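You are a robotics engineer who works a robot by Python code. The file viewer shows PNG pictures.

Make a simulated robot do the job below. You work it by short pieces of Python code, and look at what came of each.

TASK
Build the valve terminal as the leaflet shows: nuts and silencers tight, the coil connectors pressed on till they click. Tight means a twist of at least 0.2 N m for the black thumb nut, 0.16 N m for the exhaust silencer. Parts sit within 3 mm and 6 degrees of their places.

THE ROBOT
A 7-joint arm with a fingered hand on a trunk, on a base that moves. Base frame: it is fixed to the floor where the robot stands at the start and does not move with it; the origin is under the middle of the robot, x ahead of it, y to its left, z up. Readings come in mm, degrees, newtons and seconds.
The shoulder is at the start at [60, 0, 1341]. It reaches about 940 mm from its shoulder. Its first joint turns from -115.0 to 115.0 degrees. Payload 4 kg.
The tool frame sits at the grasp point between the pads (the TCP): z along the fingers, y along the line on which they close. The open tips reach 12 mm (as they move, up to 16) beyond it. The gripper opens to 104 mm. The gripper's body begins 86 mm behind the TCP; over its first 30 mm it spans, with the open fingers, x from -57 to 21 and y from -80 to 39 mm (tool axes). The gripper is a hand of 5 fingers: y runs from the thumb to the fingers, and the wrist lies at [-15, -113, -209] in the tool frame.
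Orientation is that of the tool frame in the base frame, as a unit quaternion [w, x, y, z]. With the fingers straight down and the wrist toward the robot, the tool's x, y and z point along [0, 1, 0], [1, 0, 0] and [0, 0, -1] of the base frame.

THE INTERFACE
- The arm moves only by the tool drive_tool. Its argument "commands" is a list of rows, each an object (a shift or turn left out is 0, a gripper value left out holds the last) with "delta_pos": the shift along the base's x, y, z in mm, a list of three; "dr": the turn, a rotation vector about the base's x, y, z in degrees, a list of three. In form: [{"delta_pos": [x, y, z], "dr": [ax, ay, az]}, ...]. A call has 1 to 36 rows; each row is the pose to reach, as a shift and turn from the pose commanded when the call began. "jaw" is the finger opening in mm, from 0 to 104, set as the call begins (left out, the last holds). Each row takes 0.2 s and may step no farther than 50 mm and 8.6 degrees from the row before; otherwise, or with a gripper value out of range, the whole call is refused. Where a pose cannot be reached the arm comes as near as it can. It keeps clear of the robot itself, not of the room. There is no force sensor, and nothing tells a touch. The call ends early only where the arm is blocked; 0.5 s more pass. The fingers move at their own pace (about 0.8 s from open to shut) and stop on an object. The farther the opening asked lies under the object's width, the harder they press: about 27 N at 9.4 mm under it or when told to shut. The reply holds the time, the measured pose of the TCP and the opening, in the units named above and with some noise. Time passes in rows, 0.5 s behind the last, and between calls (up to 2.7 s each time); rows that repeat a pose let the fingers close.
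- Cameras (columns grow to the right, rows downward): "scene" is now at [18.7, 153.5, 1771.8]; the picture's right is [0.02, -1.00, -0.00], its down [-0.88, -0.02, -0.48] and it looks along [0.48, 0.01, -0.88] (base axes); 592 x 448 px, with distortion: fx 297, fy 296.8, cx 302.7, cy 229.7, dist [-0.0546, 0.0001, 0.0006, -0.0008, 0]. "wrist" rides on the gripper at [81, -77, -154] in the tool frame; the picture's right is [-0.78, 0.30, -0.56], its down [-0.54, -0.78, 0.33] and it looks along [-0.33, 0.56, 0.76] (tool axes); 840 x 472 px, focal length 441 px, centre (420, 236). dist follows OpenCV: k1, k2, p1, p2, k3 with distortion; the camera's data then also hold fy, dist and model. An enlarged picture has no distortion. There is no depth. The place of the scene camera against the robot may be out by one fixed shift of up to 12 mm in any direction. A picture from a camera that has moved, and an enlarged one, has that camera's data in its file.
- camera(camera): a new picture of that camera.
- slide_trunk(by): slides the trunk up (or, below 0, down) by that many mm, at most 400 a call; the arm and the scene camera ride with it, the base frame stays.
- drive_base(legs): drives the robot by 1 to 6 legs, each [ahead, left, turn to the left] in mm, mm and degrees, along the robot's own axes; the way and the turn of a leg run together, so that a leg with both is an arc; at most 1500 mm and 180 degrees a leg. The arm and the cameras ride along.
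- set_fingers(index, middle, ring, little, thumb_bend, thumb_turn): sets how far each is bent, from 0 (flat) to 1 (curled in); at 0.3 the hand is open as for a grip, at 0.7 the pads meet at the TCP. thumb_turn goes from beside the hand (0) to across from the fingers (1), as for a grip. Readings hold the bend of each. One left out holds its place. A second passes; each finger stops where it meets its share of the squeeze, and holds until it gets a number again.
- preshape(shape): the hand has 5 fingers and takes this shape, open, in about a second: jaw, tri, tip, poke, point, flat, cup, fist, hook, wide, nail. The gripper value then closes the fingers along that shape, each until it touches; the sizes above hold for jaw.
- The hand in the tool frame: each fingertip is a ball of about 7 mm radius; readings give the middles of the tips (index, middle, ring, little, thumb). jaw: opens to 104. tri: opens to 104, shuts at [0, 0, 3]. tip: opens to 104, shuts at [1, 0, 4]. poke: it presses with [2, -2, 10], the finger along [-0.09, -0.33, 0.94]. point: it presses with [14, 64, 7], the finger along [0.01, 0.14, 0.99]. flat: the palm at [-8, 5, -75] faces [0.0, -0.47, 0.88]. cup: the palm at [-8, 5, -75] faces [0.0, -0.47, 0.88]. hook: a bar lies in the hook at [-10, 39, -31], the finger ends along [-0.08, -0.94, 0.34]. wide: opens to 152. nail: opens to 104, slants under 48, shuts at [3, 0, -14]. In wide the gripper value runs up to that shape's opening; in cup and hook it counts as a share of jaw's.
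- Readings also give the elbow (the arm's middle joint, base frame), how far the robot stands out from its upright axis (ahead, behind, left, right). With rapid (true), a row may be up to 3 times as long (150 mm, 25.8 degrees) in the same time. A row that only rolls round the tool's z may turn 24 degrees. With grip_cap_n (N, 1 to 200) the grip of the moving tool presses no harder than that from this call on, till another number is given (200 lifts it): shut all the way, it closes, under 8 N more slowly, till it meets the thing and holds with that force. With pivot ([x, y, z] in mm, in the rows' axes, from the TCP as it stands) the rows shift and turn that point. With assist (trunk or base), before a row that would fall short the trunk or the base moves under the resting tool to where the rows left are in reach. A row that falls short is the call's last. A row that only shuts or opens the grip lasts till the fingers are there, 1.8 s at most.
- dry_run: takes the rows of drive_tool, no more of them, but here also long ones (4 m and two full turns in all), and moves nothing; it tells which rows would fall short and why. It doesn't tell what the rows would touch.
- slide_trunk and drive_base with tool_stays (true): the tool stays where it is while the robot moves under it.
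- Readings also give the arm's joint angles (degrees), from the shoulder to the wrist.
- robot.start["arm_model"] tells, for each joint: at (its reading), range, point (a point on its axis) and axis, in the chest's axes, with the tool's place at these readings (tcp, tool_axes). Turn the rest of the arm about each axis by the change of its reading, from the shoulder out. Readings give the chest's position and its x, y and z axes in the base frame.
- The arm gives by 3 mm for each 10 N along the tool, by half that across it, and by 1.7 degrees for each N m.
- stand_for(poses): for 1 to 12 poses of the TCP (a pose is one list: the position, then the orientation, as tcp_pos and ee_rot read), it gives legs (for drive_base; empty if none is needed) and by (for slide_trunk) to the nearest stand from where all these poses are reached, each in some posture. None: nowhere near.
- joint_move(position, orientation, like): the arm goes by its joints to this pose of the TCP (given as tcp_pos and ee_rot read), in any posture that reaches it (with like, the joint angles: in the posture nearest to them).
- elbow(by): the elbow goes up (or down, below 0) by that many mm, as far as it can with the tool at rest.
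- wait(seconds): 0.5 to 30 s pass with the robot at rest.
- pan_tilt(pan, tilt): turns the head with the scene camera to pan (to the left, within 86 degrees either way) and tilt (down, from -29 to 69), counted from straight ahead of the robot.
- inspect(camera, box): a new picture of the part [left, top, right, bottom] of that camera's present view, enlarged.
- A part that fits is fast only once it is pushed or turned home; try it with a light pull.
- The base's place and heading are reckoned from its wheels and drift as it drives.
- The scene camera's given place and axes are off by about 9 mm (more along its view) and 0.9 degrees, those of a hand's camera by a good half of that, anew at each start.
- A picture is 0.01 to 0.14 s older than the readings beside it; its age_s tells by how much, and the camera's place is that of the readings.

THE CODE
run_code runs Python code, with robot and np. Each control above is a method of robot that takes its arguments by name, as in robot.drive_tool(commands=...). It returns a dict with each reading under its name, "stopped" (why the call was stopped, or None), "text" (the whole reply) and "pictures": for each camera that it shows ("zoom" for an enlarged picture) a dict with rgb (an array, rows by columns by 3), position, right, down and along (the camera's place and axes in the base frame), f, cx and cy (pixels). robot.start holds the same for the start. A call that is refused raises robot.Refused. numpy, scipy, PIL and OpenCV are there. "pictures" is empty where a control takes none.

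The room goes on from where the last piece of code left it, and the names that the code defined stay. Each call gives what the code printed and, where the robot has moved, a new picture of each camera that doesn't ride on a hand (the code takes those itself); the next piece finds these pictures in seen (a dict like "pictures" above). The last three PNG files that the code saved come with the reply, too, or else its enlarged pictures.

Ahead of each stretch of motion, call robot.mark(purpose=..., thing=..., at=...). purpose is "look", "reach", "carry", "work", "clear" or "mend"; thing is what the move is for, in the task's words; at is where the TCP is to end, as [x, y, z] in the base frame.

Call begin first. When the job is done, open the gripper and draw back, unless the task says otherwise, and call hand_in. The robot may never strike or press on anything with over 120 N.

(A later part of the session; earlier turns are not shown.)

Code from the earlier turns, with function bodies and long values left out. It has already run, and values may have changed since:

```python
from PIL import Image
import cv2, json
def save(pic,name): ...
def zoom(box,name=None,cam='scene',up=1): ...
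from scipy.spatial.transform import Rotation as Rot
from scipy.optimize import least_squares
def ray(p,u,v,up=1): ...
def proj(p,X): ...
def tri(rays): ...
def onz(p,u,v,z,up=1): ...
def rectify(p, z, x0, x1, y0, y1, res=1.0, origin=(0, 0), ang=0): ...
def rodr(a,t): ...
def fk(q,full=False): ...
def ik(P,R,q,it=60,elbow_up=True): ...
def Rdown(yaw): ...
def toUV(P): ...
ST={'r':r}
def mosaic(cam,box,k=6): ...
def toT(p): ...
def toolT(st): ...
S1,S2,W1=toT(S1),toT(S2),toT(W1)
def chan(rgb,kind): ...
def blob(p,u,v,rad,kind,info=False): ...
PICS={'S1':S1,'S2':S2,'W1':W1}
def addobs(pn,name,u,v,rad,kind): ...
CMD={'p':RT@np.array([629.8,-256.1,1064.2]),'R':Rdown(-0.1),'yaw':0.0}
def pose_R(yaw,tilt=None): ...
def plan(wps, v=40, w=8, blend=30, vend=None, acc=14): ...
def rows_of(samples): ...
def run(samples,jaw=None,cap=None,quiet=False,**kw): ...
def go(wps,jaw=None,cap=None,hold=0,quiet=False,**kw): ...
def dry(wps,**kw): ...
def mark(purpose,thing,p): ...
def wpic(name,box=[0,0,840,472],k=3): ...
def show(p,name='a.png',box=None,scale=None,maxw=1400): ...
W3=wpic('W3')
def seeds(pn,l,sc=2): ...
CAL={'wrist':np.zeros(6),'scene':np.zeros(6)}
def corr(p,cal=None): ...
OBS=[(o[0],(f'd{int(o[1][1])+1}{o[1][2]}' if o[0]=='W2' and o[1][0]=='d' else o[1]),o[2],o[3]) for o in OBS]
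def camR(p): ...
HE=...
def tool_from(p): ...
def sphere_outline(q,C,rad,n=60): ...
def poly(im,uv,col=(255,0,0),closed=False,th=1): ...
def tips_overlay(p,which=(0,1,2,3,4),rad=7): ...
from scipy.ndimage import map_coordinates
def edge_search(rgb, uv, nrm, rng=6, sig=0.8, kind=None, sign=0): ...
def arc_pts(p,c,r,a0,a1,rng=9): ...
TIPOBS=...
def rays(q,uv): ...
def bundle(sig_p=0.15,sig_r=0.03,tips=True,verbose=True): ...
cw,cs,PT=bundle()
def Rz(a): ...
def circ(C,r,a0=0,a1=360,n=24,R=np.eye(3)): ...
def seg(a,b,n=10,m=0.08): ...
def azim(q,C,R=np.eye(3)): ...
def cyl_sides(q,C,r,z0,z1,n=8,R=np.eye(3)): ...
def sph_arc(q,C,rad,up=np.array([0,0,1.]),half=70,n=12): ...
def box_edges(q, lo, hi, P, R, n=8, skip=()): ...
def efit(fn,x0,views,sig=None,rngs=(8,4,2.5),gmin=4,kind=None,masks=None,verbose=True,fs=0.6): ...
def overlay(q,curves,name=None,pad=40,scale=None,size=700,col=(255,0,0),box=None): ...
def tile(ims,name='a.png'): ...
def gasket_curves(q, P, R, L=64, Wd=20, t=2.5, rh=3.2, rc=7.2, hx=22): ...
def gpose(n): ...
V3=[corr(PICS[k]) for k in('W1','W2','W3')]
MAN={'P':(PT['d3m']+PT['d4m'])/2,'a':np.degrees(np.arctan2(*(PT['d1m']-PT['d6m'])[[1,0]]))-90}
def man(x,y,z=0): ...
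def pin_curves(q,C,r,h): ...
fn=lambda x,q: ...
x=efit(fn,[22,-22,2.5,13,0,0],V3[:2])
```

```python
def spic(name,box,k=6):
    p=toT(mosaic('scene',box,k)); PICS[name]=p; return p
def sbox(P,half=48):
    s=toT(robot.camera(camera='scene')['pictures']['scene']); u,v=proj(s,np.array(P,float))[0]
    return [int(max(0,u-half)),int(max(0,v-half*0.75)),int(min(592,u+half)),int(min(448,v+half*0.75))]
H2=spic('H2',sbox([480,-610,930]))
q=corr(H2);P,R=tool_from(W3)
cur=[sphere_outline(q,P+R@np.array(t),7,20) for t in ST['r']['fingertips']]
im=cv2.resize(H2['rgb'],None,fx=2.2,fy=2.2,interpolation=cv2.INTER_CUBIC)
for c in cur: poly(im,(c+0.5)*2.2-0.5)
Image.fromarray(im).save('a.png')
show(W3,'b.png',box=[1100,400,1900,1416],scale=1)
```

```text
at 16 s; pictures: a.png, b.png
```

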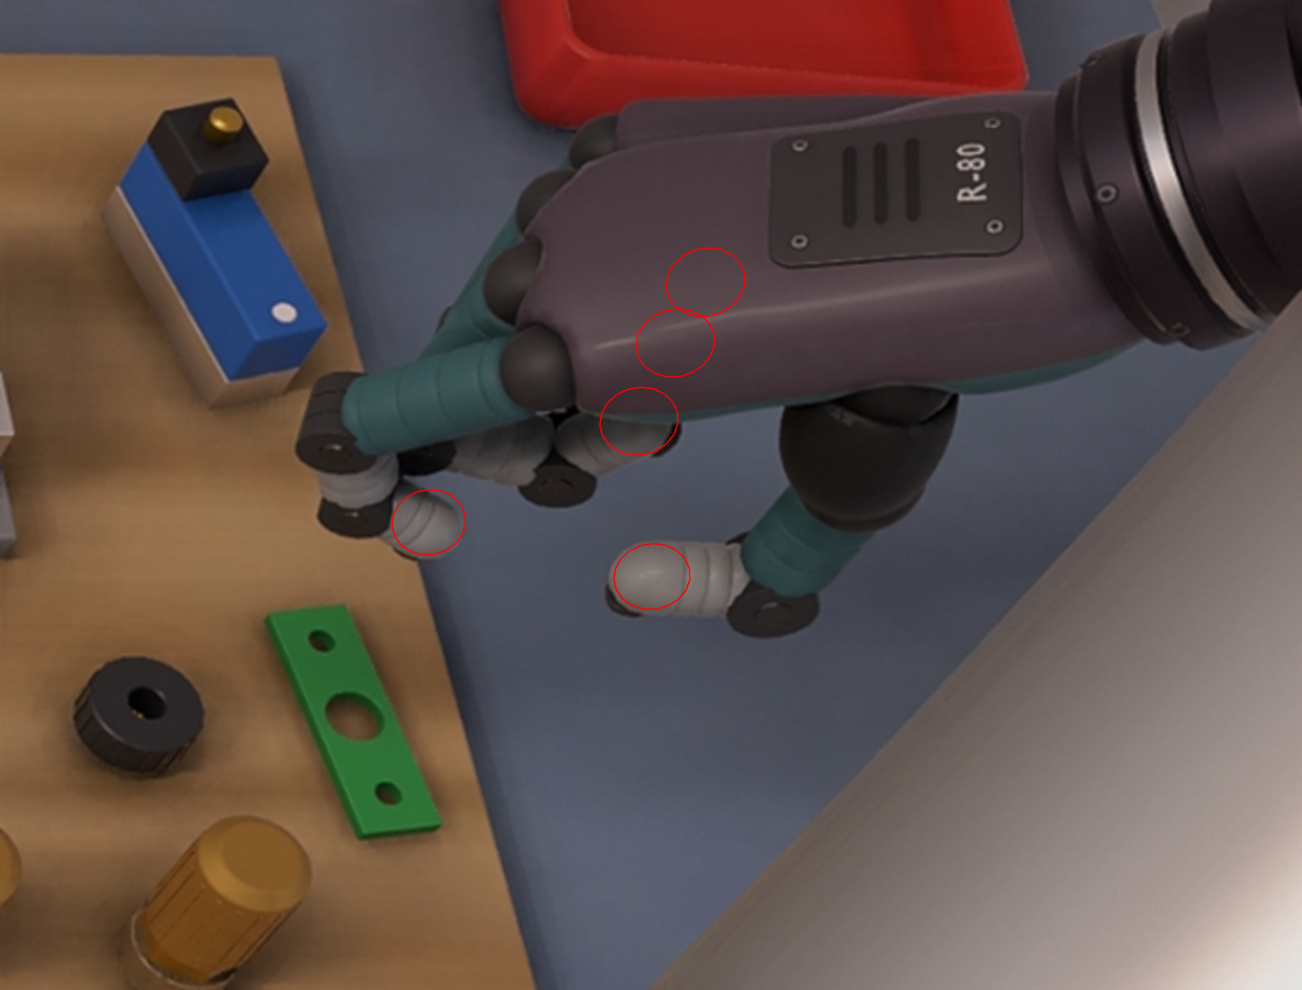

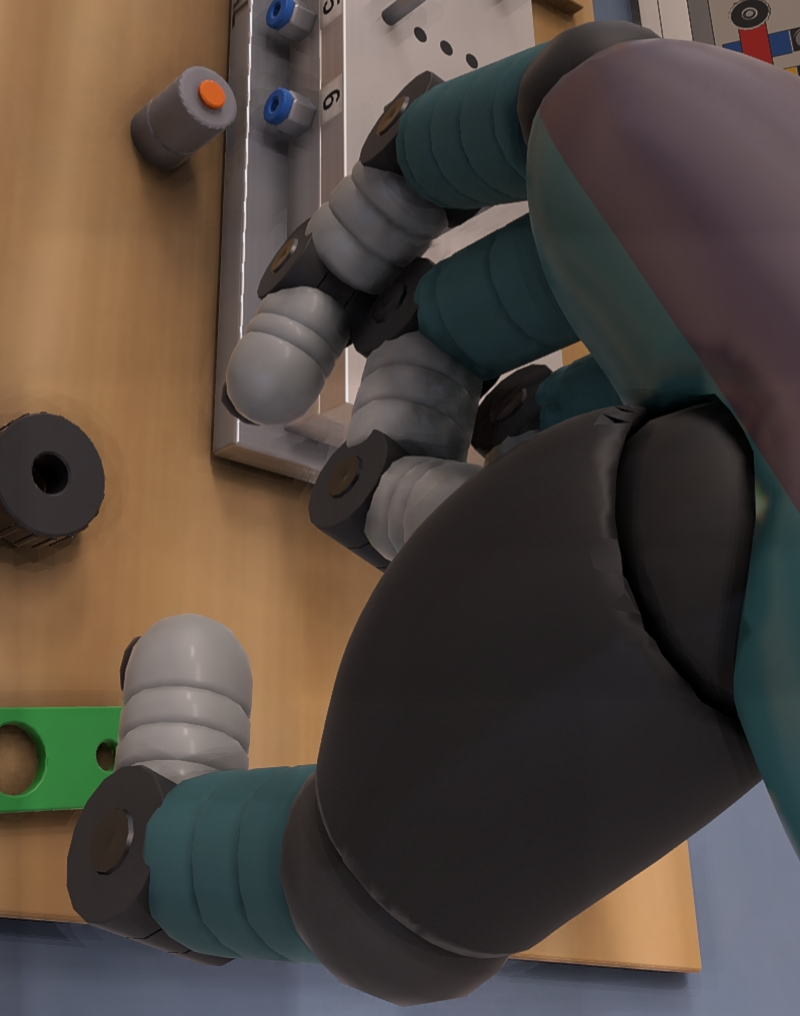

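```python
qw=corr(W3)
for n,a,b in [('idx PIP',(336,448),(391,116)),('idx DIP',(358,518),(285,255)),('idx MCP',(537,370),(585,80)),('mid PIP',(425,457),(392,300)),('mid DIP',(562,486),(344,471)),('th IP',(778,613),(110,838)),('th MCP',(868,490),(390,890)),('idx tip',(427,520),(271,379)),('th tip',(648,579),(189,674))]:
    X,e=tri([ray(q,*a,up=2.2),ray(qw,b[0]+1100,b[1]+400)]); print(n,R.T@(X-P),np.array(e))
```

```text
idx PIP [  9.87  53.   -39.56] [0.36 0.36]
idx DIP [  8.41  39.26 -18.54] [0.13 0.13]
idx MCP [ 12.53  30.96 -78.42] [0.28 0.28]
mid PIP [ -1.44  31.67 -31.78] [0.78 0.78]
mid DIP [ -1.05   3.94 -32.01] [0.14 0.14]
th IP [  9.82 -45.23 -21.36] [0.32 0.32]
th MCP [ -1.36 -46.56 -52.57] [1.1 1.1]
idx tip [  1.48  23.19 -13.84] [0.48 0.48]
th tip [  2.73 -22.25 -14.72] [0.72 0.72]
at 16 s; pictures: none, as the robot has not moved
```

```python
def actual():
    p=toT(robot.camera(camera='wrist')['pictures']['wrist']); return tool_from(p)
def decomp(R,near):
    # R = Rdown(yaw)*exp(tilt), tilt has no z part
    zt=R[:,2]; ax=np.cross([0,0,-1.],zt); ang=np.arcsin(min(1,np.linalg.norm(ax))); rv=ax/(np.linalg.norm(ax)+1e-12)*ang
    R0=Rot.from_rotvec(-rv).as_matrix()@R; yaw=np.degrees(np.arctan2(R0[1,1],R0[0,1])); yaw+=360*np.round((near-yaw)/360)
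    return yaw,np.degrees(R0.T@rv)
def sync(verbose=True):
    P,R=actual(); yaw,tl=decomp(R,CMD['yaw'])
    if verbose: print('sync dp',P-CMD['p'],'dyaw %.2f'%(yaw-CMD['yaw']),'dtilt',tl-CMD['tilt'])
    CMD.update(p=P,R=R,yaw=yaw,tilt=tl)
def err():
    P,R=actual(); yaw,tl=decomp(R,CMD['yaw']); print('actual',P,'dp',P-CMD['p'],'dyaw %.2f'%(yaw-CMD['yaw']),'dtilt',tl-CMD['tilt']); return P-CMD['p']
Z0=np.zeros(3); ZB=788.8
GD=dict(L=63.8,Wd=19.9,t=3.0,rh=3.05,rc=6.97,hx=22)
sync()
P,a=gpose('gA'); print(P,a)
yaw=a+90; G=P+Rz(a)@[6,0,0]-Rdown(yaw)@[2,0,0]
tgt=np.r_[G[:2],ZB-7+12]
print(dry([(tgt+[0,0,30],yaw,Z0),(tgt,yaw,Z0)]))
r=go([(tgt+[0,0,40],yaw,Z0),(tgt,yaw,Z0)]); err()
W4=wpic('W4'); q=corr(W4)
fn=lambda x,q:gasket_curves(q,x[:3],Rz(x[3]),**GD)
x=efit(fn,np.r_[P,a],[q],kind='hole',rngs=(14,6,3))
overlay(q,fn(x,q),'a.png',pad=120,size=900); show(W4,'b.png',scale=0.5)
```

```text
sync dp [-1.29  0.5   0.7 ] dyaw -0.28 dtilt [-0.25  0.17 -0.  ]
[ 504.68 -610.97  790.26] 9.06311836862249
every row is in reach

t 18.3 cmd [ 512.58 -609.71  793.8 ] 99.1 err [ 1.27 -1.5   1.5 ] [-0.61 -0.11  0.24] jaw 31.6 tips [1.5, 23.0, -14.1] [2.3, -23.1, -14.3] q [  34   80  -15   46 -143  -88   27]
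actual [ 513.22 -610.65  793.98] dp [ 0.64 -0.94  0.18] dyaw 0.25 dtilt [ 0.43 -0.1   0.  ]
fit [ 504.54 -611.42  789.93    8.95] sd [0.03 0.05 0.08 0.07] n,inl,med [(106, 79, 0.26)]
at 18 s; pictures: scene, a.png, b.png
```

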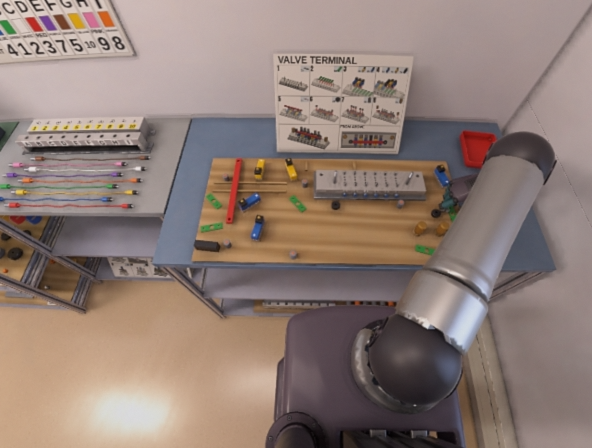

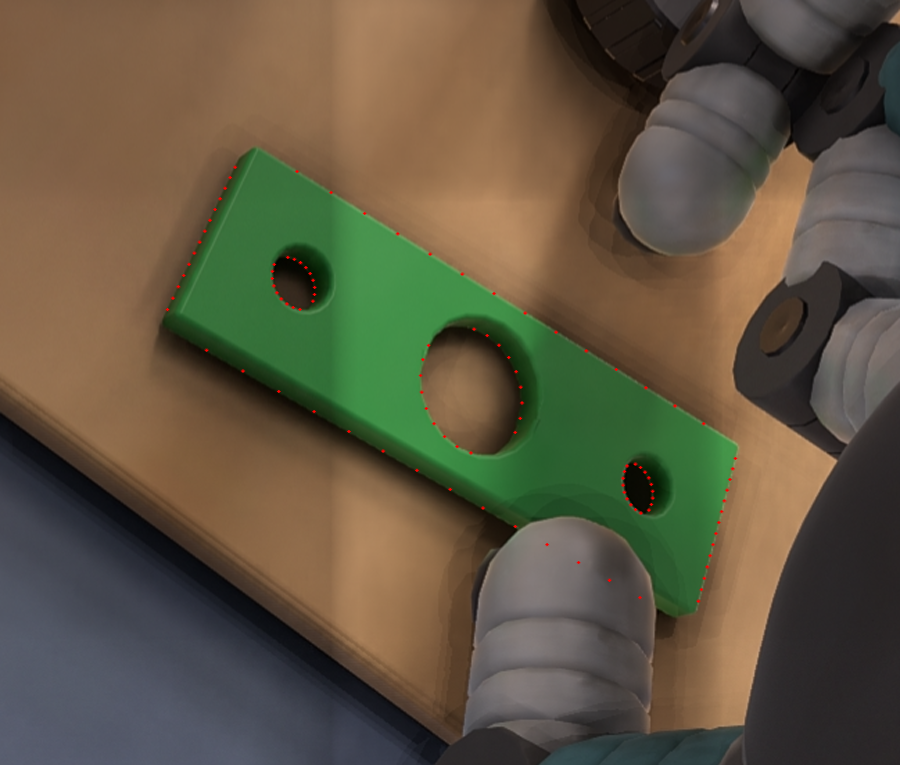

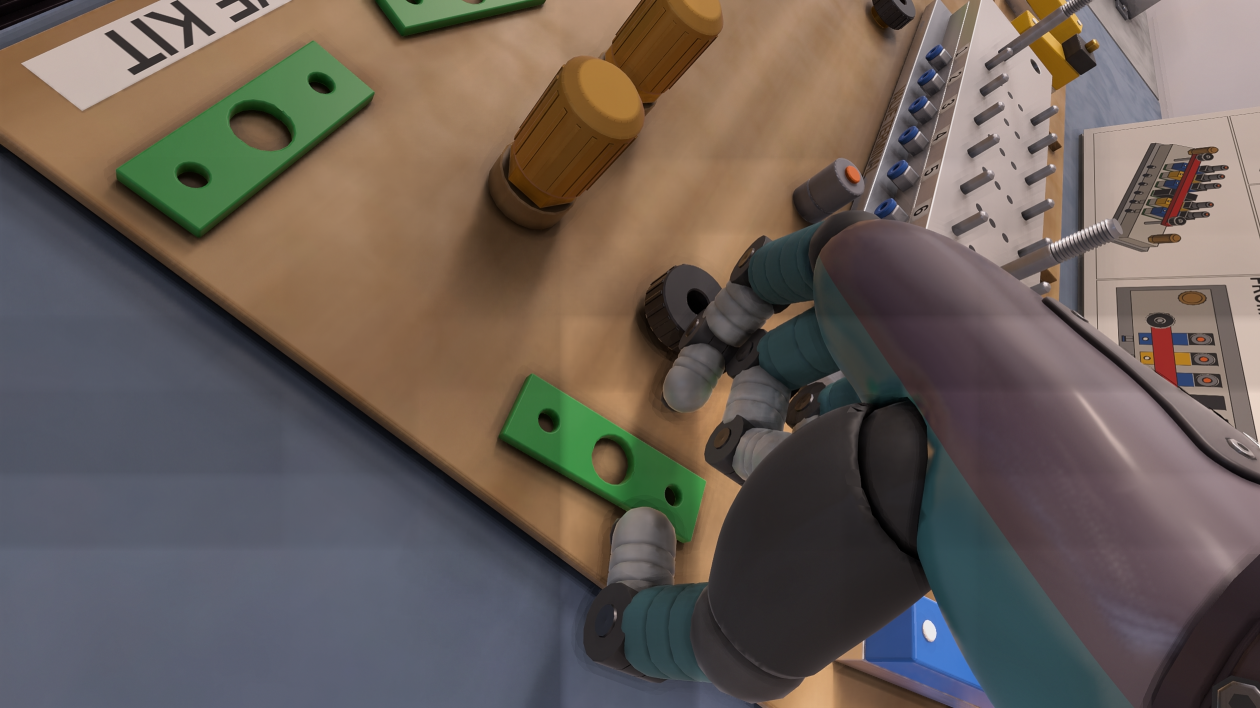

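```python
def cyl_curves(q,C,r,z0,z1,R=np.eye(3),top=True,bot=True,ch=0):
    a=azim(q,C,R); out=cyl_sides(q,C,r,z0+0.5,z1-0.5-ch,R=R)
    if top: out.append(circ(C+R@[0,0,z1],r-ch,a+100,a+260,14,R))
    if bot: out.append(circ(C+R@[0,0,z0],r,a-70,a+70,12,R))
    return out
Q={k:corr(PICS[k]) for k in PICS}
def T3(*l): 
    X,e=tri([ray(Q[k],u,v) for k,u,v in l]); print(X,np.array(e)); return X
n2=T3(('W1',946,870),('W2',1096,946),('W3',1150,872),('S2',1547,453))
s1=T3(('W1',690,917),('W2',796,783),('W3',980,440),('S2',1463,526))
s2=T3(('W1',901,1022),('W2',944,1049),('W3',925,744),('W4',1204,194),('S2',1602,528))
n1=T3(('S1',758,306),('S2',939,406))
fn=lambda x,q:cyl_curves(q,np.r_[x[:2],0],x[2],x[3],x[4])+[circ(np.r_[x[:2],x[4]],x[5])]
x=efit(fn,[n2[0],n2[1],13,ZB+1,n2[2],4],[Q['W2'],Q['W3']])
tile([overlay(Q[k],fn(x,Q[k]),size=500) for k in('W2','W3','W4')],'a.png')
N2=x
fn=lambda x,q:cyl_curves(q,np.r_[x[:2],0],x[2],x[3],x[4],bot=False,top=False)+[circ(np.r_[x[:2],x[4]+3],x[5])]
x=efit(fn,[s2[0],s2[1],13,ZB+16,s2[2]-3,10],[Q['W2'],Q['W3'],Q['W4']])
tile([overlay(Q[k],fn(x,Q[k]),size=500,pad=70) for k in('W2','W3','W4')],'b.png')
P,R=tool_from(W4); print('nut in tool',R.T@(np.r_[N2[:2],N2[4]]-P))
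```

```text
[ 499.06 -554.67  804.98] [0.87 0.39 0.78 0.26]
[ 437.26 -490.33  836.92] [0.33 0.78 0.58 0.69]
[ 438.29 -555.67  835.54] [0.37 1.08 0.73 1.13 0.97]
[ 523.54 -251.09  798.96] [0.01 0.01]
fit [ 500.09 -554.6    13.62  793.97  803.92    4.35] sd [0.06 0.04 0.03 0.17 0.12 0.04] n,inl,med [(65, 46, 0.69), (64, 42, 0.47)]
fit [ 438.39 -555.35   12.73  799.2   836.17    9.03] sd [ 0.02  0.03  0.02 45.93  0.06  0.02] n,inl,med [(30, 24, 0.33), (39, 29, 0.53), (21, 12, 0.69)]
nut in tool [  3.87  57.37 -10.37]
at 18 s; pictures: a.png, b.png
```

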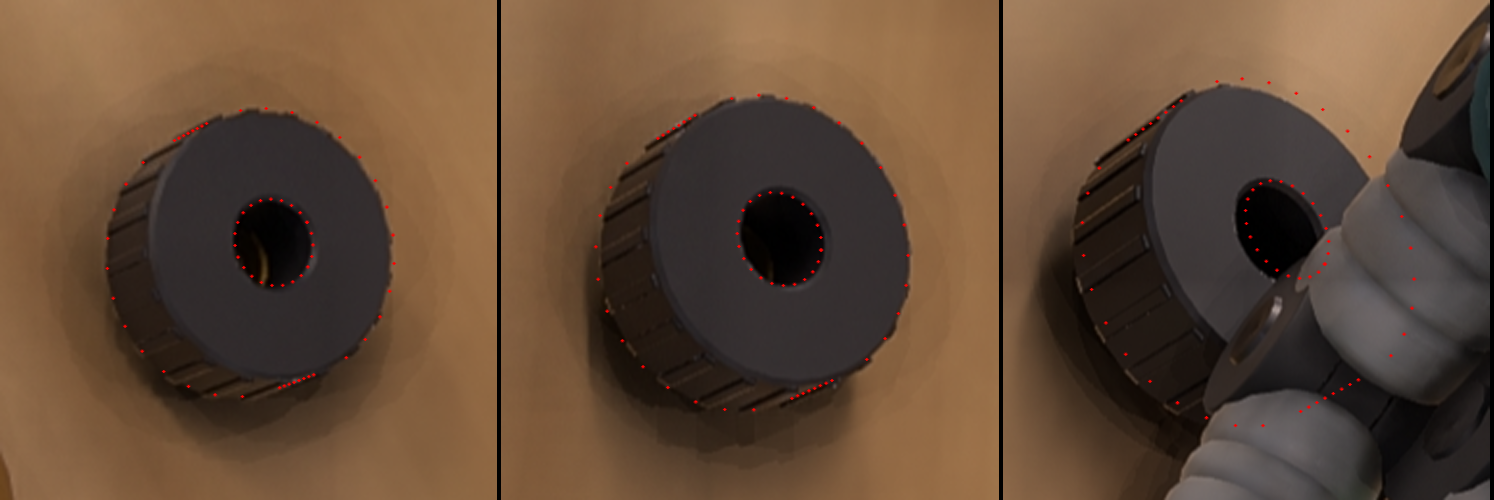

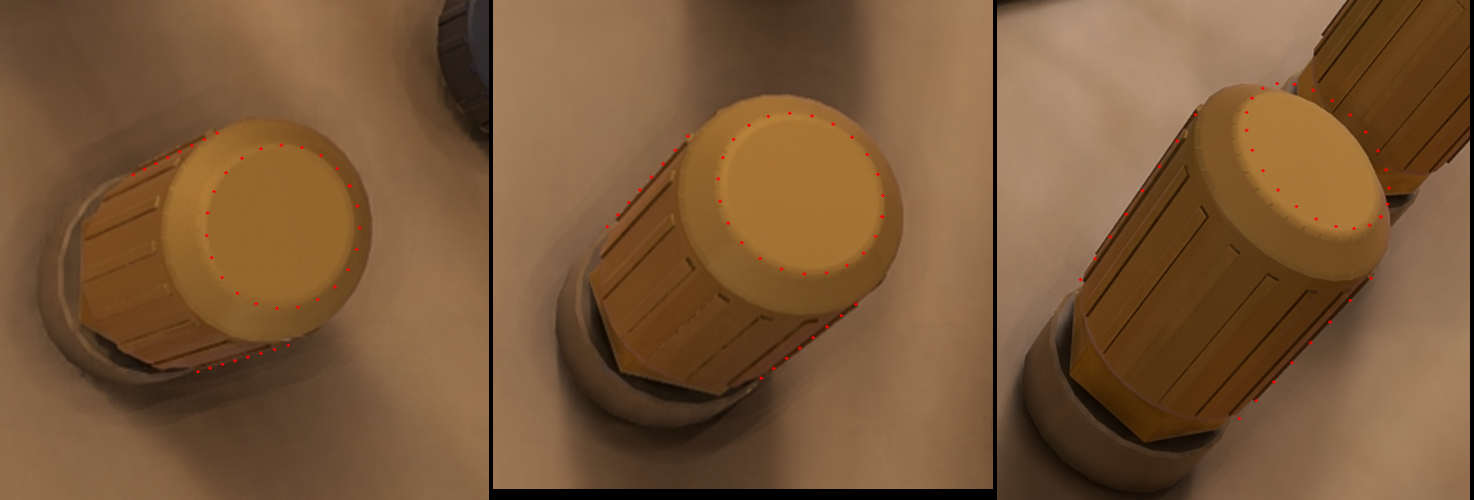

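```python
def valve_curves(q,P,R,L=64,Wd=22,H=30,cx0=11,cx1=32,cw=20,cH=44,wx=-24,wr=2.7,gx=22,gr=4,gH=52,hb=10,parts='bcwg'):
    # origin: bottom centre; +x toward coil
    out=[]; c=R.T@(q['position']-P)
    def hidden(X):
        Xl=(X-P)@R; d=c-Xl; h=np.zeros(len(X),bool)
        for lo,hi in(([cx0,-cw/2,H],[cx1,cw/2,cH]),([-L/2,-Wd/2,0],[L/2,Wd/2,H])):
            t1=(np.array(lo)+0.2-Xl)/d;t2=(np.array(hi)-0.2-Xl)/d
            h|=(np.minimum(t1,t2).max(1)<np.maximum(t1,t2).min(1))&(np.maximum(t1,t2).min(1)>0)
        return h
    if 'b' in parts: out+=[e[0] for e in box_edges(q,[-L/2,-Wd/2,0],[L/2,Wd/2,H],P,R,n=14) if e[3] and e[2].get(2,1)==1]
    if 'c' in parts: out+=[e[0] for e in box_edges(q,[cx0,-cw/2,H],[cx1,cw/2,cH],P,R,n=8) if e[3]]
    if 'l' in parts or 'b' in parts: out+=[e[0] for e in box_edges(q,[-L/2,-Wd/2,hb],[L/2,Wd/2,H],P,R,n=14) if e[3] and e[2].get(2,1)==0]
    if 'w' in parts: out.append(circ(P+R@[wx,0,H+0.5],wr,0,340,12,R))
    return out
wb3=PT['wb3']; g3=T3(('W1',1222,557),('S2',1585,173),('S1',1308,104))
d=g3-wb3; a=np.degrees(np.arctan2(d[1],d[0])); print(d,np.linalg.norm(d[:2]),a)
fn=lambda x,q:valve_curves(q,np.r_[x[:2],ZB],Rz(x[2]),*x[3:11],2.7,22,4,52,x[11])
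x=efit(fn,np.r_[wb3[:2]+24*d[:2]/np.linalg.norm(d[:2]),a,64,22,30,11,32,20,44,-24,10],[Q['W1'],Q['S2'],Q['S1'],corr(H2)],sig=[5,5,5]+[3]*9)
tile([overlay(q,fn(x,q),size=600,pad=25) for q in(Q['W1'],Q['S2'],corr(H2))],'a.png')
for n,u in [('y1',((474,192),(363,121))),('y2',((659,138),(521,71))),('b1',((381,383),(288,293))),('b2',((482,482),(374,380))),('barB',((358,145),(262,70))),('barF',((304,492),(223,382))),('k1',((106,615),(58,493))),('k2',((237,627),(170,504))),('k3',((225,664),(160,535))),('k4',((91,651),(50,523))),('k3b',((242,690),(173,553))),('railtop',((646,273),(510,185)))]:
    print(n,end=' '); T3(('S2',)+u[0],('S1',)+u[1])
```

```text
[ 654.43 -592.14  834.7 ] [0.61 0.44 0.19]
[47.37 11.42 16.02] 48.724985828348494 13.550548230094659
fit [ 634.38 -597.71   14.22   65.78   18.87   27.87   11.53   32.54   18.88   39.39  -27.24   10.08] sd [0.18 0.12 0.1  0.11 0.11 0.24 0.09 0.09 0.11 0.26 0.12 0.25] n,inl,med [(129, 38, 1.29), (131, 125, 0.24), (133, 125, 0.15), (131, 126, 0.17)]
y1 [628.19  -5.86 835.09] [0.19 0.19]
y2 [ 669.49 -101.62  832.82] [0.16 0.16]
b1 [506.53  27.96 835.5 ] [0.05 0.05]
b2 [453.31 -26.67 831.63] [0.08 0.08]
barB [688.14  69.52 801.65] [0.01 0.01]
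barF [465.58  68.48 797.47] [0.26 0.26]
k1 [390.54 151.97 804.83] [0.5 0.5]
k2 [381.91  84.94 813.32] [0.04 0.04]
k3 [366.14  90.06 805.61] [0.06 0.06]
k4 [370.19 152.87 808.88] [0.5 0.5]
k3b [364.97  88.43 778.56] [0.18 0.18]
railtop [609.21 -95.77 793.42] [0.19 0.19]
at 18 s; pictures: a.png
```

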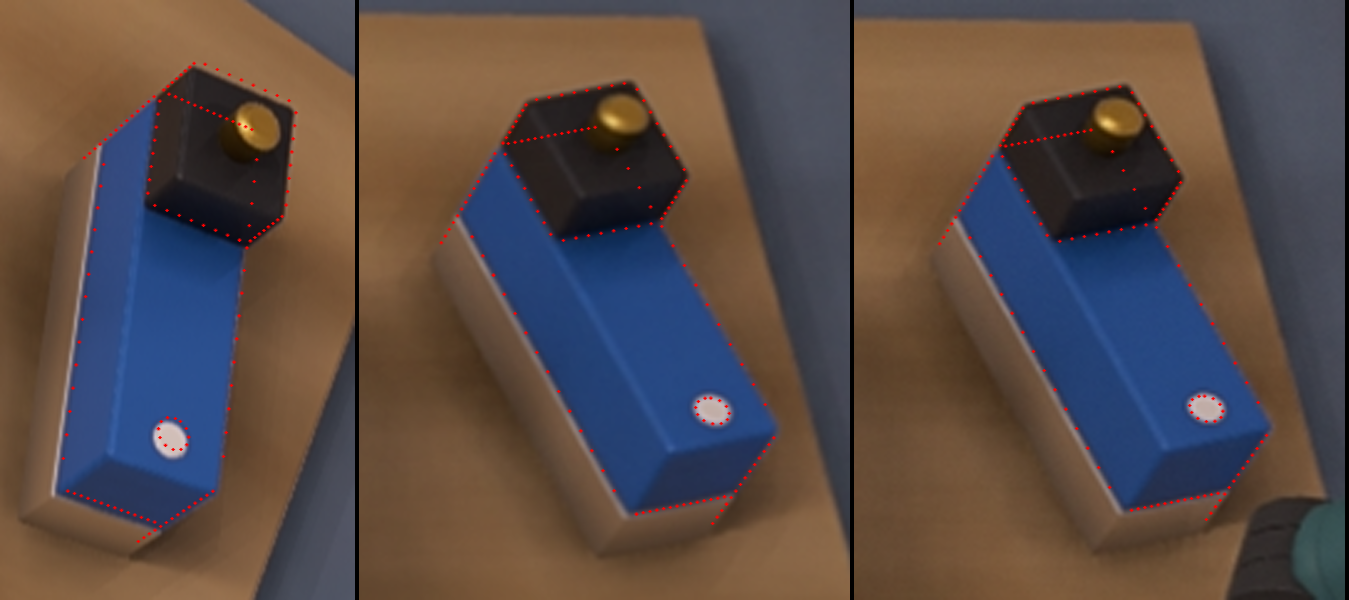

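```python
q=Q['S2']; OBJ={}
def oz(u,v,z): return onz(Q['S2'],u,v,z)
VAL={}
for n,wd,gd in[('y1',(496,142),(474,192)),('y2',(686,227),(659,138)),('b1',(468,351),(381,383)),('b2',(455,586),(482,482)),('b3',(1612,265),(1585,173))]:
    A=oz(*blob(q,*wd,5.5,'white'),ZB+28.7);B=oz(*gd,ZB+46); d=(B-A)[:2]; a=np.degrees(np.arctan2(d[1],d[0])); C=np.r_[A[:2]+27*d/np.linalg.norm(d),ZB]
    fn=lambda x,q:valve_curves(q,np.r_[x[:2],ZB],Rz(x[2]),66,19.2,28,11.5,32.5,19,39.6,-27,2.7)
    x=efit(fn,np.r_[C[:2],a],[Q['S2'],Q['S1']],rngs=(5,3,2)); VAL[n]=(np.r_[x[:2],ZB],x[2])
ks=[oz(*u,ZB+28) for u in((106,615),(237,627),(225,664),(91,651))]; print(np.array(ks))
d=(ks[0]+ks[3]-ks[1]-ks[2]); VAL['k']=(np.r_[np.mean(ks,0)[:2],ZB],np.degrees(np.arctan2(d[1],d[0])))
bB,bF=oz(358,145,ZB+11),oz(304,492,ZB+11); print(bB,bF,np.linalg.norm(bB-bF))
CON={n:np.r_[oz(*[o[2:] for o in OBS if o[0]=='S2' and o[1]==n][0],813.6)[:2],ZB] for n in('c1','c2','c3','c4','c5')}
NUT={'n1':np.r_[oz(939,406,803)[:2],ZB],'n2':np.array([499.3,-554.6,ZB])}
SIL={'s1':np.r_[s1[:2],ZB],'s2':np.array([438.3,-555.5,ZB])}
print(VAL,CON,NUT)
def set_valve(n,P,a):
    OBJ[n]=[('box',P+[0,0,14],a,(33,10,14))]+([] if n=='k' else [('box',P+Rz(a)@[22,0,34],a,(11,10,6)),('cyl',P+Rz(a)@[22,0,43.5],0,(4,3.5))])
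for n,(P,a) in VAL.items(): set_valve(n,P,a)
for n,P in CON.items(): OBJ[n]=[('cyl',P+[0,0,12.5],0,(9,12.5))]
for n,P in NUT.items(): OBJ[n]=[('cyl',P+[0,0,7.2],0,(13.6,7.2))]
for n,P in SIL.items(): OBJ[n]=[('cyl',P+[0,0,24],0,(13,24))]
d=bB-bF; BAR=((bB+bF)/2,np.degrees(np.arctan2(d[1],d[0])))
OBJ['bar']=[('box',np.r_[BAR[0][:2],ZB+8],BAR[1],(122,9,3.5))]
ra=[oz(*u,ZB+5) for u in((212,273),(646,277),(203,320),(644,325))]
OBJ['rails']=[('box',np.r_[(ra[i]+ra[i+1])[:2]/2,ZB+2.5],0,(2.5,112,2.5)) for i in(0,2)]
OBJ['man']=[('box',man(0,0,-18),MAN['a'],(39,168,18)),('box',man(0,0,-31),MAN['a'],(52,176,5))]
OBJ['pins']=[('cyl',man(xx,80-32*i,7),0,(2.5,7)) for i in range(6) for xx in(22,-22)]
OBJ['studs']=[('cyl',man(-12,yy,28),0,(4,28)) for yy in(112,-112)]
for g in'ABCDEF':
    P,a=gpose('g'+g); OBJ['g'+g]=[('box',P,a,(32,10,1.5))]
def sdf(prim,X):
    k,C,a,h=prim; Y=(X-C)@Rz(a)
    d=np.abs(Y)-h if k=='box' else np.stack([np.hypot(Y[:,0],Y[:,1])-h[0],np.abs(Y[:,2])-h[1]],1)
    return np.linalg.norm(np.maximum(d,0),axis=1)+np.minimum(d.max(1),0)
def caps(l):
    X=[];r=[];nm=[]
    for name,a,b,rad in l:
        n=max(2,int(np.linalg.norm(np.subtract(a,b))/3)); X.append(seg(a,b,n,0)); r+=[rad]*n; nm+=[name]*n
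    return np.vstack(X),np.array(r),nm
REST=[('midP',(-5,33,-76),(-9,32,-32),8),('midM',(-9,32,-32),(-9,4,-32),7.5),('midD',(-9,4,-32),(-9,-4,-47),7),
      ('rinP',(-24,28,-80),(-26,30,-38),8),('rinM',(-26,30,-38),(-26,3,-39),7.5),('rinD',(-26,3,-39),(-25,-7,-54),7),
      ('litP',(-44,22,-84),(-40,20,-48),7.5),('litM',(-40,20,-48),(-37,0,-49),7),('litD',(-37,0,-49),(-36,-9,-62),7),
      ('knuck',(12,31,-78),(-44,22,-84),10),('palm',(10,20,-88),(5,-35,-130),14),('palm2',(-44,15,-90),(-40,-35,-130),14),('cam',(81,-77,-154),(81,-100,-190),32)]
def hand_nail(w):
    s=(w-31.6)/2
    return caps([('idxD',(1.5,23+s,-14),(1.5,39.3+s,-18.5),7),('idxM',(1.5,39.3+s,-18.5),(2,53+.6*s,-39.6),7.5),('idxP',(2,53+.6*s,-39.6),(12,31,-78),8.5),
      ('thD',(2.3,-23-s,-14.3),(1,-45-s,-21.4),7.5),('thP',(1,-45-s,-21.4),(-1,-46-.5*s,-52),9.5),('thM',(-1,-45-.5*s,-60),(0,-35,-100),15)]+REST)
def clear(hand,P,R,skip=(),lim=6):
    X=hand[0]@R.T+P; out=[]
    for n,l in OBJ.items():
        if n in skip: continue
        d=np.min([sdf(pr,X) for pr in l],0)-hand[1]; i=d.argmin()
        if d[i]<lim: out.append((n,hand[2][i],round(float(d[i]),1)))
    return out
P,a=np.array([504.54,-611.42,789.93]),8.95
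for w,sh,dy in[(31.6,0,0),(27,3,0),(27,3,-5),(27,3,-8)]:
    yaw=a+90+dy; G=P+Rz(a)@[6,0,0]-Rdown(yaw)@[2,sh,0]
    print(w,sh,dy,clear(hand_nail(w),np.r_[G[:2],ZB-7],Rdown(yaw)),clear(hand_nail(20),np.r_[G[:2],ZB-7],Rdown(yaw),('gA',)))
for st in range(1,7):
  for yaw in(90,-90):
    for dl in(6,0):
        G=man(dl,112-32*st,-7+4)-Rdown(yaw+MAN['a'])@[2,0,0]; print(st,yaw,dl,clear(hand_nail(22),G,Rdown(yaw+MAN['a']),('man',),lim=8))
```

```text
fit [651.17  -7.9  174.22] sd [0.06 0.03 0.09] n,inl,med [(139, 118, 0.42), (138, 121, 0.31)]
fit [ 647.95 -108.77   19.03] sd [0.06 0.03 0.08] n,inl,med [(133, 121, 0.34), (132, 121, 0.29)]
fit [521.79  11.75 129.92] sd [0.05 0.03 0.12] n,inl,med [(142, 123, 0.33), (142, 131, 0.37)]
fit [431.06 -22.11 -12.01] sd [0.05 0.03 0.08] n,inl,med [(136, 120, 0.48), (135, 126, 0.22)]
fit [ 634.54 -597.71   14.12] sd [0.05 0.04 0.1 ] n,inl,med [(131, 128, 0.28), (132, 126, 0.3)]
[[385.02 146.59 816.8 ]
 [380.27  83.75 816.8 ]
 [361.09  86.24 816.8 ]
 [366.2  149.9  816.8 ]]
[689.76  70.08 799.8 ] [464.11  68.   799.8 ] 225.6611757309251
{'y1': (array([651.17,  -7.9 , 788.8 ]), np.float64(174.2170653719531)), 'y2': (array([ 647.95, -108.77,  788.8 ]), np.float64(19.026599250337213)), 'b1': (array([521.79,  11.75, 788.8 ]), np.float64(129.92260559096218)), 'b2': (array([431.06, -22.11, 788.8 ]), np.float64(-12.005195743609884)), 'b3': (array([ 634.54, -597.71,  788.8 ]), np.float64(14.120353604896822)), 'k': (array([373.14, 116.62, 788.8 ]), np.float64(85.53940870252954))} {'c1': array([617.76,  99.76, 788.8 ]), 'c2': array([ 600.22, -154.62,  788.8 ]), 'c3': array([ 528.51, -448.91,  788.8 ]), 'c4': array([381.83,  60.39, 788.8 ]), 'c5': array([ 353.07, -127.47,  788.8 ])} {'n1': array([ 520.89, -250.64,  788.8 ]), 'n2': array([ 499.3, -554.6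,  788.8])}
31.6 0 0 [('n2', 'idxM', -5.2)] [('n2', 'idxM', -1.2)]
27 3 0 [('n2', 'idxM', -1.3), ('gA', 'idxD', 1.3)] [('n2', 'idxM', 1.2)]
27 3 -5 [('n2', 'idxM', -0.5), ('gA', 'idxD', 1.2)] [('n2', 'idxM', 1.8)]
27 3 -8 [('n2', 'idxM', 0.3), ('gA', 'idxD', 1.1)] [('n2', 'idxM', 2.5)]
1 90 6 [('pins', 'thD', 5.6), ('studs', 'idxP', 1.8)]
1 90 0 [('studs', 'idxP', -2.2)]
1 -90 6 [('pins', 'idxM', 6.8), ('studs', 'thM', -0.6)]
1 -90 0 [('studs', 'thM', -5.0)]
2 90 6 [('pins', 'thD', 5.6)]
2 90 0 [('studs', 'idxP', 5.8)]
2 -90 6 [('pins', 'thD', 6.6), ('studs', 'thM', 7.2)]
2 -90 0 [('studs', 'thM', 4.2)]
3 90 6 [('pins', 'thD', 5.6)]
3 90 0 []
3 -90 6 [('pins', 'thD', 6.6)]
3 -90 0 []
4 90 6 [('pins', 'thD', 5.6)]
4 90 0 []
4 -90 6 [('pins', 'thD', 6.6)]
4 -90 0 []
5 90 6 [('pins', 'thD', 5.6)]
5 90 0 [('studs', 'thM', 7.2)]
5 -90 6 [('pins', 'thD', 6.6)]
5 -90 0 [('studs', 'idxP', 5.8)]
6 90 6 [('pins', 'idxM', 5.8), ('studs', 'thM', 4.5)]
6 90 0 [('studs', 'thM', -0.6)]
6 -90 6 [('pins', 'thD', 6.6), ('studs', 'midP', -5.0)]
6 -90 0 [('studs', 'midP', -11.0)]
at 18 s; pictures: none, as the robot has not moved
```

```python
sync()
yaw=a+90-6; G=P+Rz(a)@[6.5,0,0]-Rdown(yaw)@[2,3.2,0]
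mark('reach','gasket',np.r_[G[:2],ZB-7])
r=go([(np.r_[G[:2],ZB-7+7],yaw,Z0),(np.r_[G[:2],ZB-7-0.3],yaw,Z0)],jaw=27,v=4,w=3,acc=4,blend=3); err(); print(r['fingertips'],r['bend'])
W5=wpic('W5',[300,190,540,420],k=4); show(W5,'a.png')
```

```text
sync dp [ 0.64 -0.94  0.18] dyaw 0.25 dtilt [ 0.43 -0.1   0.  ]
t 19.9 cmd [ 513.12 -613.5   781.5 ] 93.0 err [-0.39  1.22 -0.4 ] [0.03 0.11 0.19] jaw 26.9 tips [1.6, 20.9, -13.2] [1.6, -21.3, -15.0] q [  35   81  -15   46 -140  -85   31]
actual [ 511.81 -613.24  781.16] dp [-1.31  0.26 -0.34] dyaw 0.11 dtilt [-0.28  0.08 -0.  ]
[[1.6, 20.9, -13.2], [-8.8, -4.0, -48.5], [-25.5, -6.8, -56.5], [-35.8, -8.8, -62.6], [1.6, -21.3, -15.0]] [0.71, 0.93, 0.95, 0.96, 0.5, 1.0]
at 20 s; pictures: scene, a.png
```

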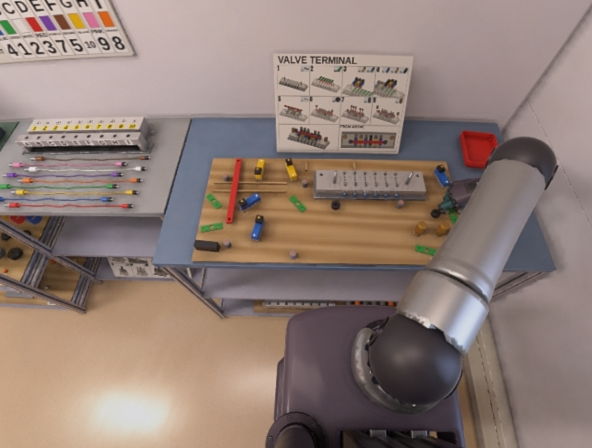

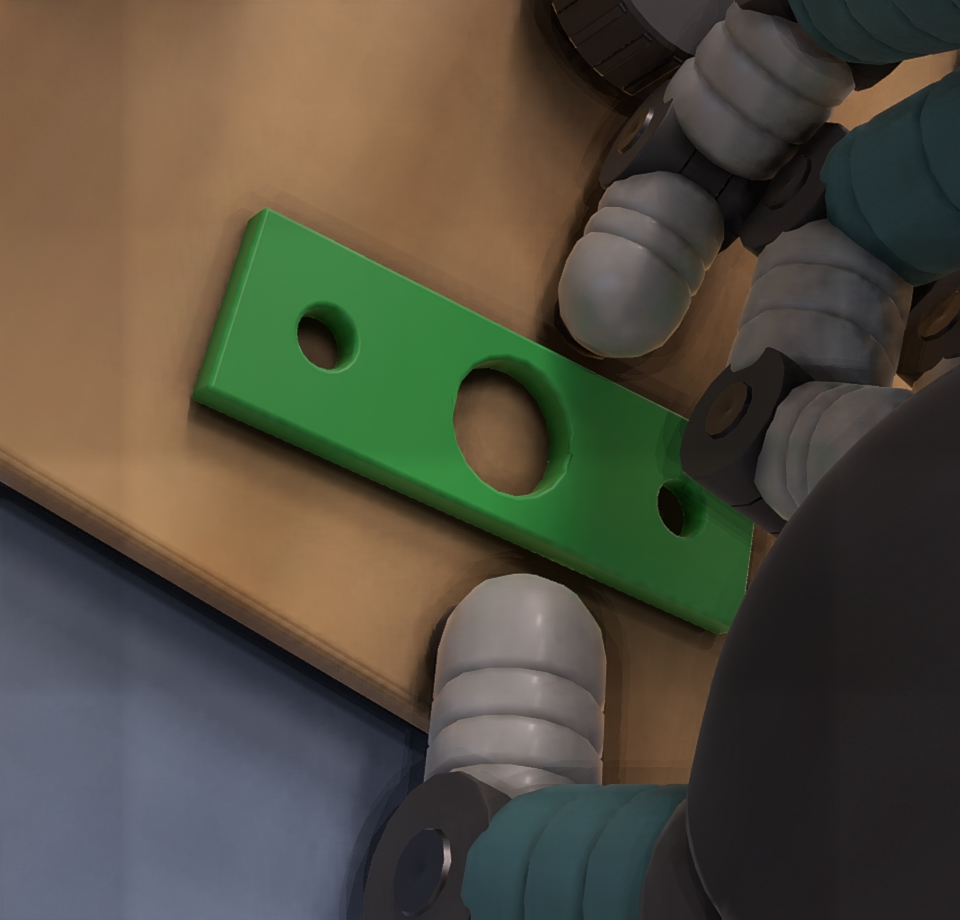

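```python
err()
q=corr(W5); fn=lambda x,q:gasket_curves(q,x[:3],Rz(x[3]),**GD)
x=efit(fn,np.r_[P,a],[q],kind='hole',rngs=(14,6,3))
r=go([(CMD['p']+[0,0,-1.2],None)],v=4,acc=4); err(); print(r['fingertips'],r['bend'])
```

```text
actual [ 511.8  -613.24  781.16] dp [-1.32  0.26 -0.34] dyaw 0.11 dtilt [-0.28  0.08  0.  ]
fit [ 503.57 -611.58  789.94    8.67] sd [0.03 0.04 0.07 0.04] n,inl,med [(102, 71, 0.48)]
t 20.4 cmd [ 513.12 -613.5   780.3 ] 93.0 err [-0.6   1.46  0.4 ] [0.14 0.08 0.19] jaw 26.9 tips [2.5, 20.0, -14.1] [1.6, -21.3, -15.0] q [  35   81  -15   46 -140  -85   31]
actual [ 511.55 -612.96  780.75] dp [-1.57  0.54  0.45] dyaw 0.13 dtilt [-0.29  0.09  0.  ]
[[2.5, 20.0, -14.1], [-8.8, -4.0, -48.5], [-25.5, -6.8, -56.5], [-35.8, -8.8, -62.6], [1.6, -21.3, -15.0]] [0.71, 0.93, 0.95, 0.96, 0.5, 1.0]
at 20 s; pictures: scene
```

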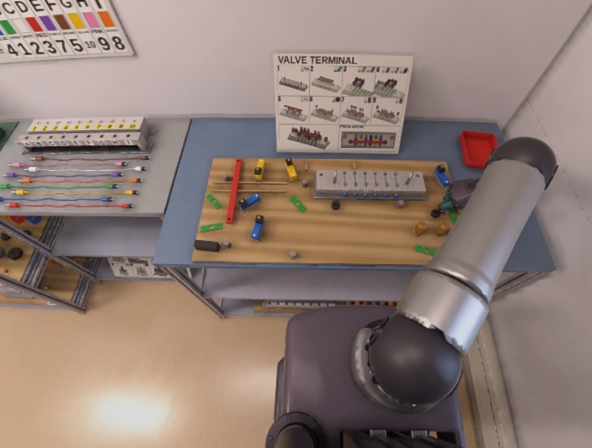

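```python
def here(): return np.r_[CMD['p'],CMD['yaw'],CMD['tilt']]
r=run([here()],jaw=0,cap=5); err(); print(r['fingertips'],r['bend'])
W6=wpic('W6',[300,190,540,420],k=4); show(W6,'a.png')
```

```text
t 21.3 cmd [ 513.12 -613.5   780.3 ] 93.0 err [-0.92  1.31  1.2 ] [0.14 0.08 0.19] jaw 16.6 tips [2.7, 15.6, -14.3] [1.5, -17.7, -15.1] q [  35   81  -15   46 -140  -85   31]
actual [ 513.54 -611.75  781.29] dp [0.42 1.75 0.99] dyaw 0.13 dtilt [-0.32  0.03  0.  ]
[[2.7, 15.6, -14.3], [-8.8, -4.0, -48.5], [-25.5, -6.8, -56.5], [-35.8, -8.8, -62.6], [1.5, -17.7, -15.1]] [0.73, 0.93, 0.95, 0.96, 0.5, 1.0]
at 21 s; pictures: scene, a.png
```

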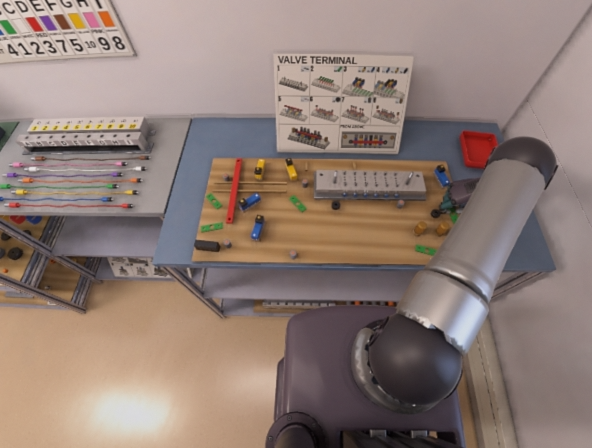

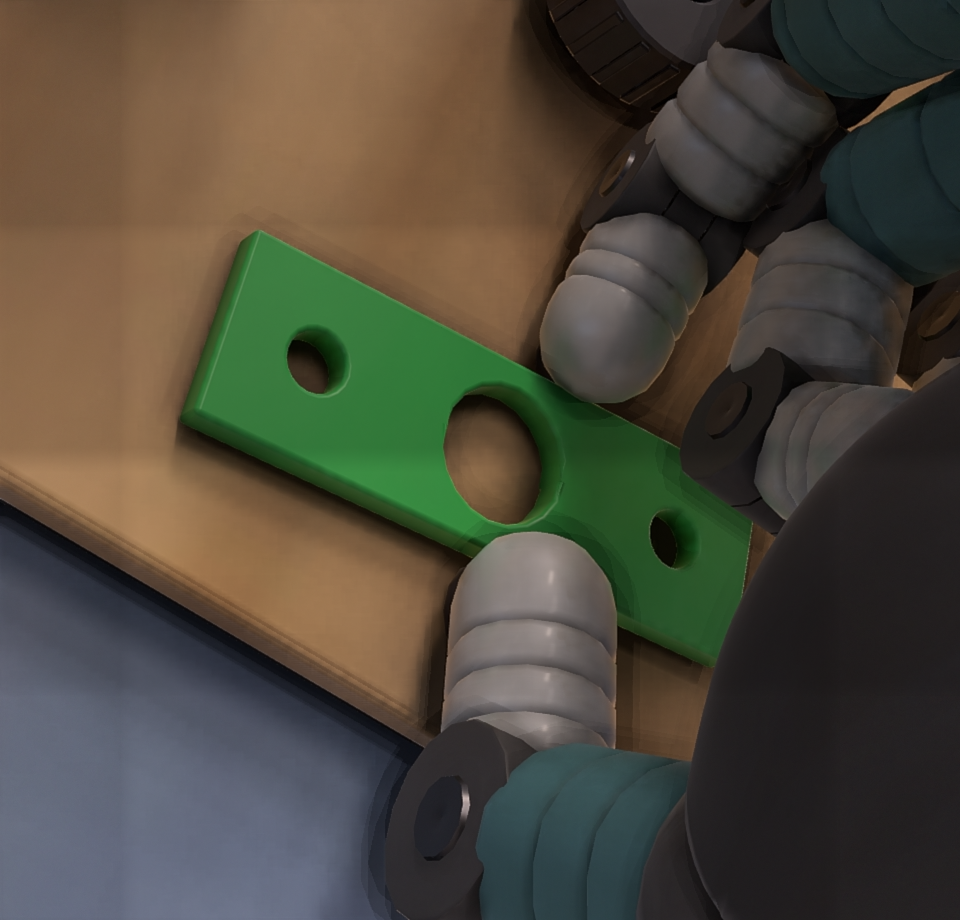

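```python
mark('carry','gasket',man(8,-80,-4))
p0=CMD['p'].copy()
r=go([(p0+[0,0,70],None)],v=9,acc=8); err(); print(r['fingertips'],r['bend'])
W7=wpic('W7',[300,190,540,420],k=4)
def in_tool(p):
    q=corr(p);P,R=tool_from(p); t=dict(q); t['position']=R.T@(q['position']-P)
    for k in('right','down','along'): t[k]=R.T@q[k]
    return t
FL=Rdown(0).T   # upright part with x along tool y
def Rt(x): return Rot.from_rotvec(np.radians([x[0],x[1],0])).as_matrix()@FL@Rz(x[2])
t=in_tool(W7)
fn=lambda x,q:gasket_curves(q,x[:3],Rt(x[3:6]),**GD)
x=efit(fn,[8.5,-0.5,-8.5,0,0,-84],[t],kind='hole',rngs=(25,12,6,3))
overlay(t,fn(x,t),'a.png',pad=120,size=900)
```

```text
t 23.6 cmd [ 513.12 -613.5   850.3 ] 93.0 err [-0.72  1.06 -0.5 ] [0.03 0.11 0.3 ] jaw 14.9 tips [3.6, 13.7, -14.0] [3.4, -16.0, -15.4] q [  34   73  -17   51 -140  -89   31]
actual [ 512.8  -612.56  849.26] dp [-0.32  0.94 -1.04] dyaw 0.19 dtilt [-0.25  0.13  0.  ]
[[3.6, 13.7, -14.0], [-9.1, -3.1, -56.8], [-25.0, -6.0, -64.0], [-36.9, -6.4, -69.3], [3.4, -16.0, -15.4]] [0.73, 1.0, 1.0, 1.0, 0.5, 1.0]
fit [  7.7    0.29  -4.65  -4.56  -7.03 -88.03] sd [0.06 0.08 0.15 0.24 0.18 0.08] n,inl,med [(97, 74, 0.48)]
at 24 s; pictures: scene, a.png
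```

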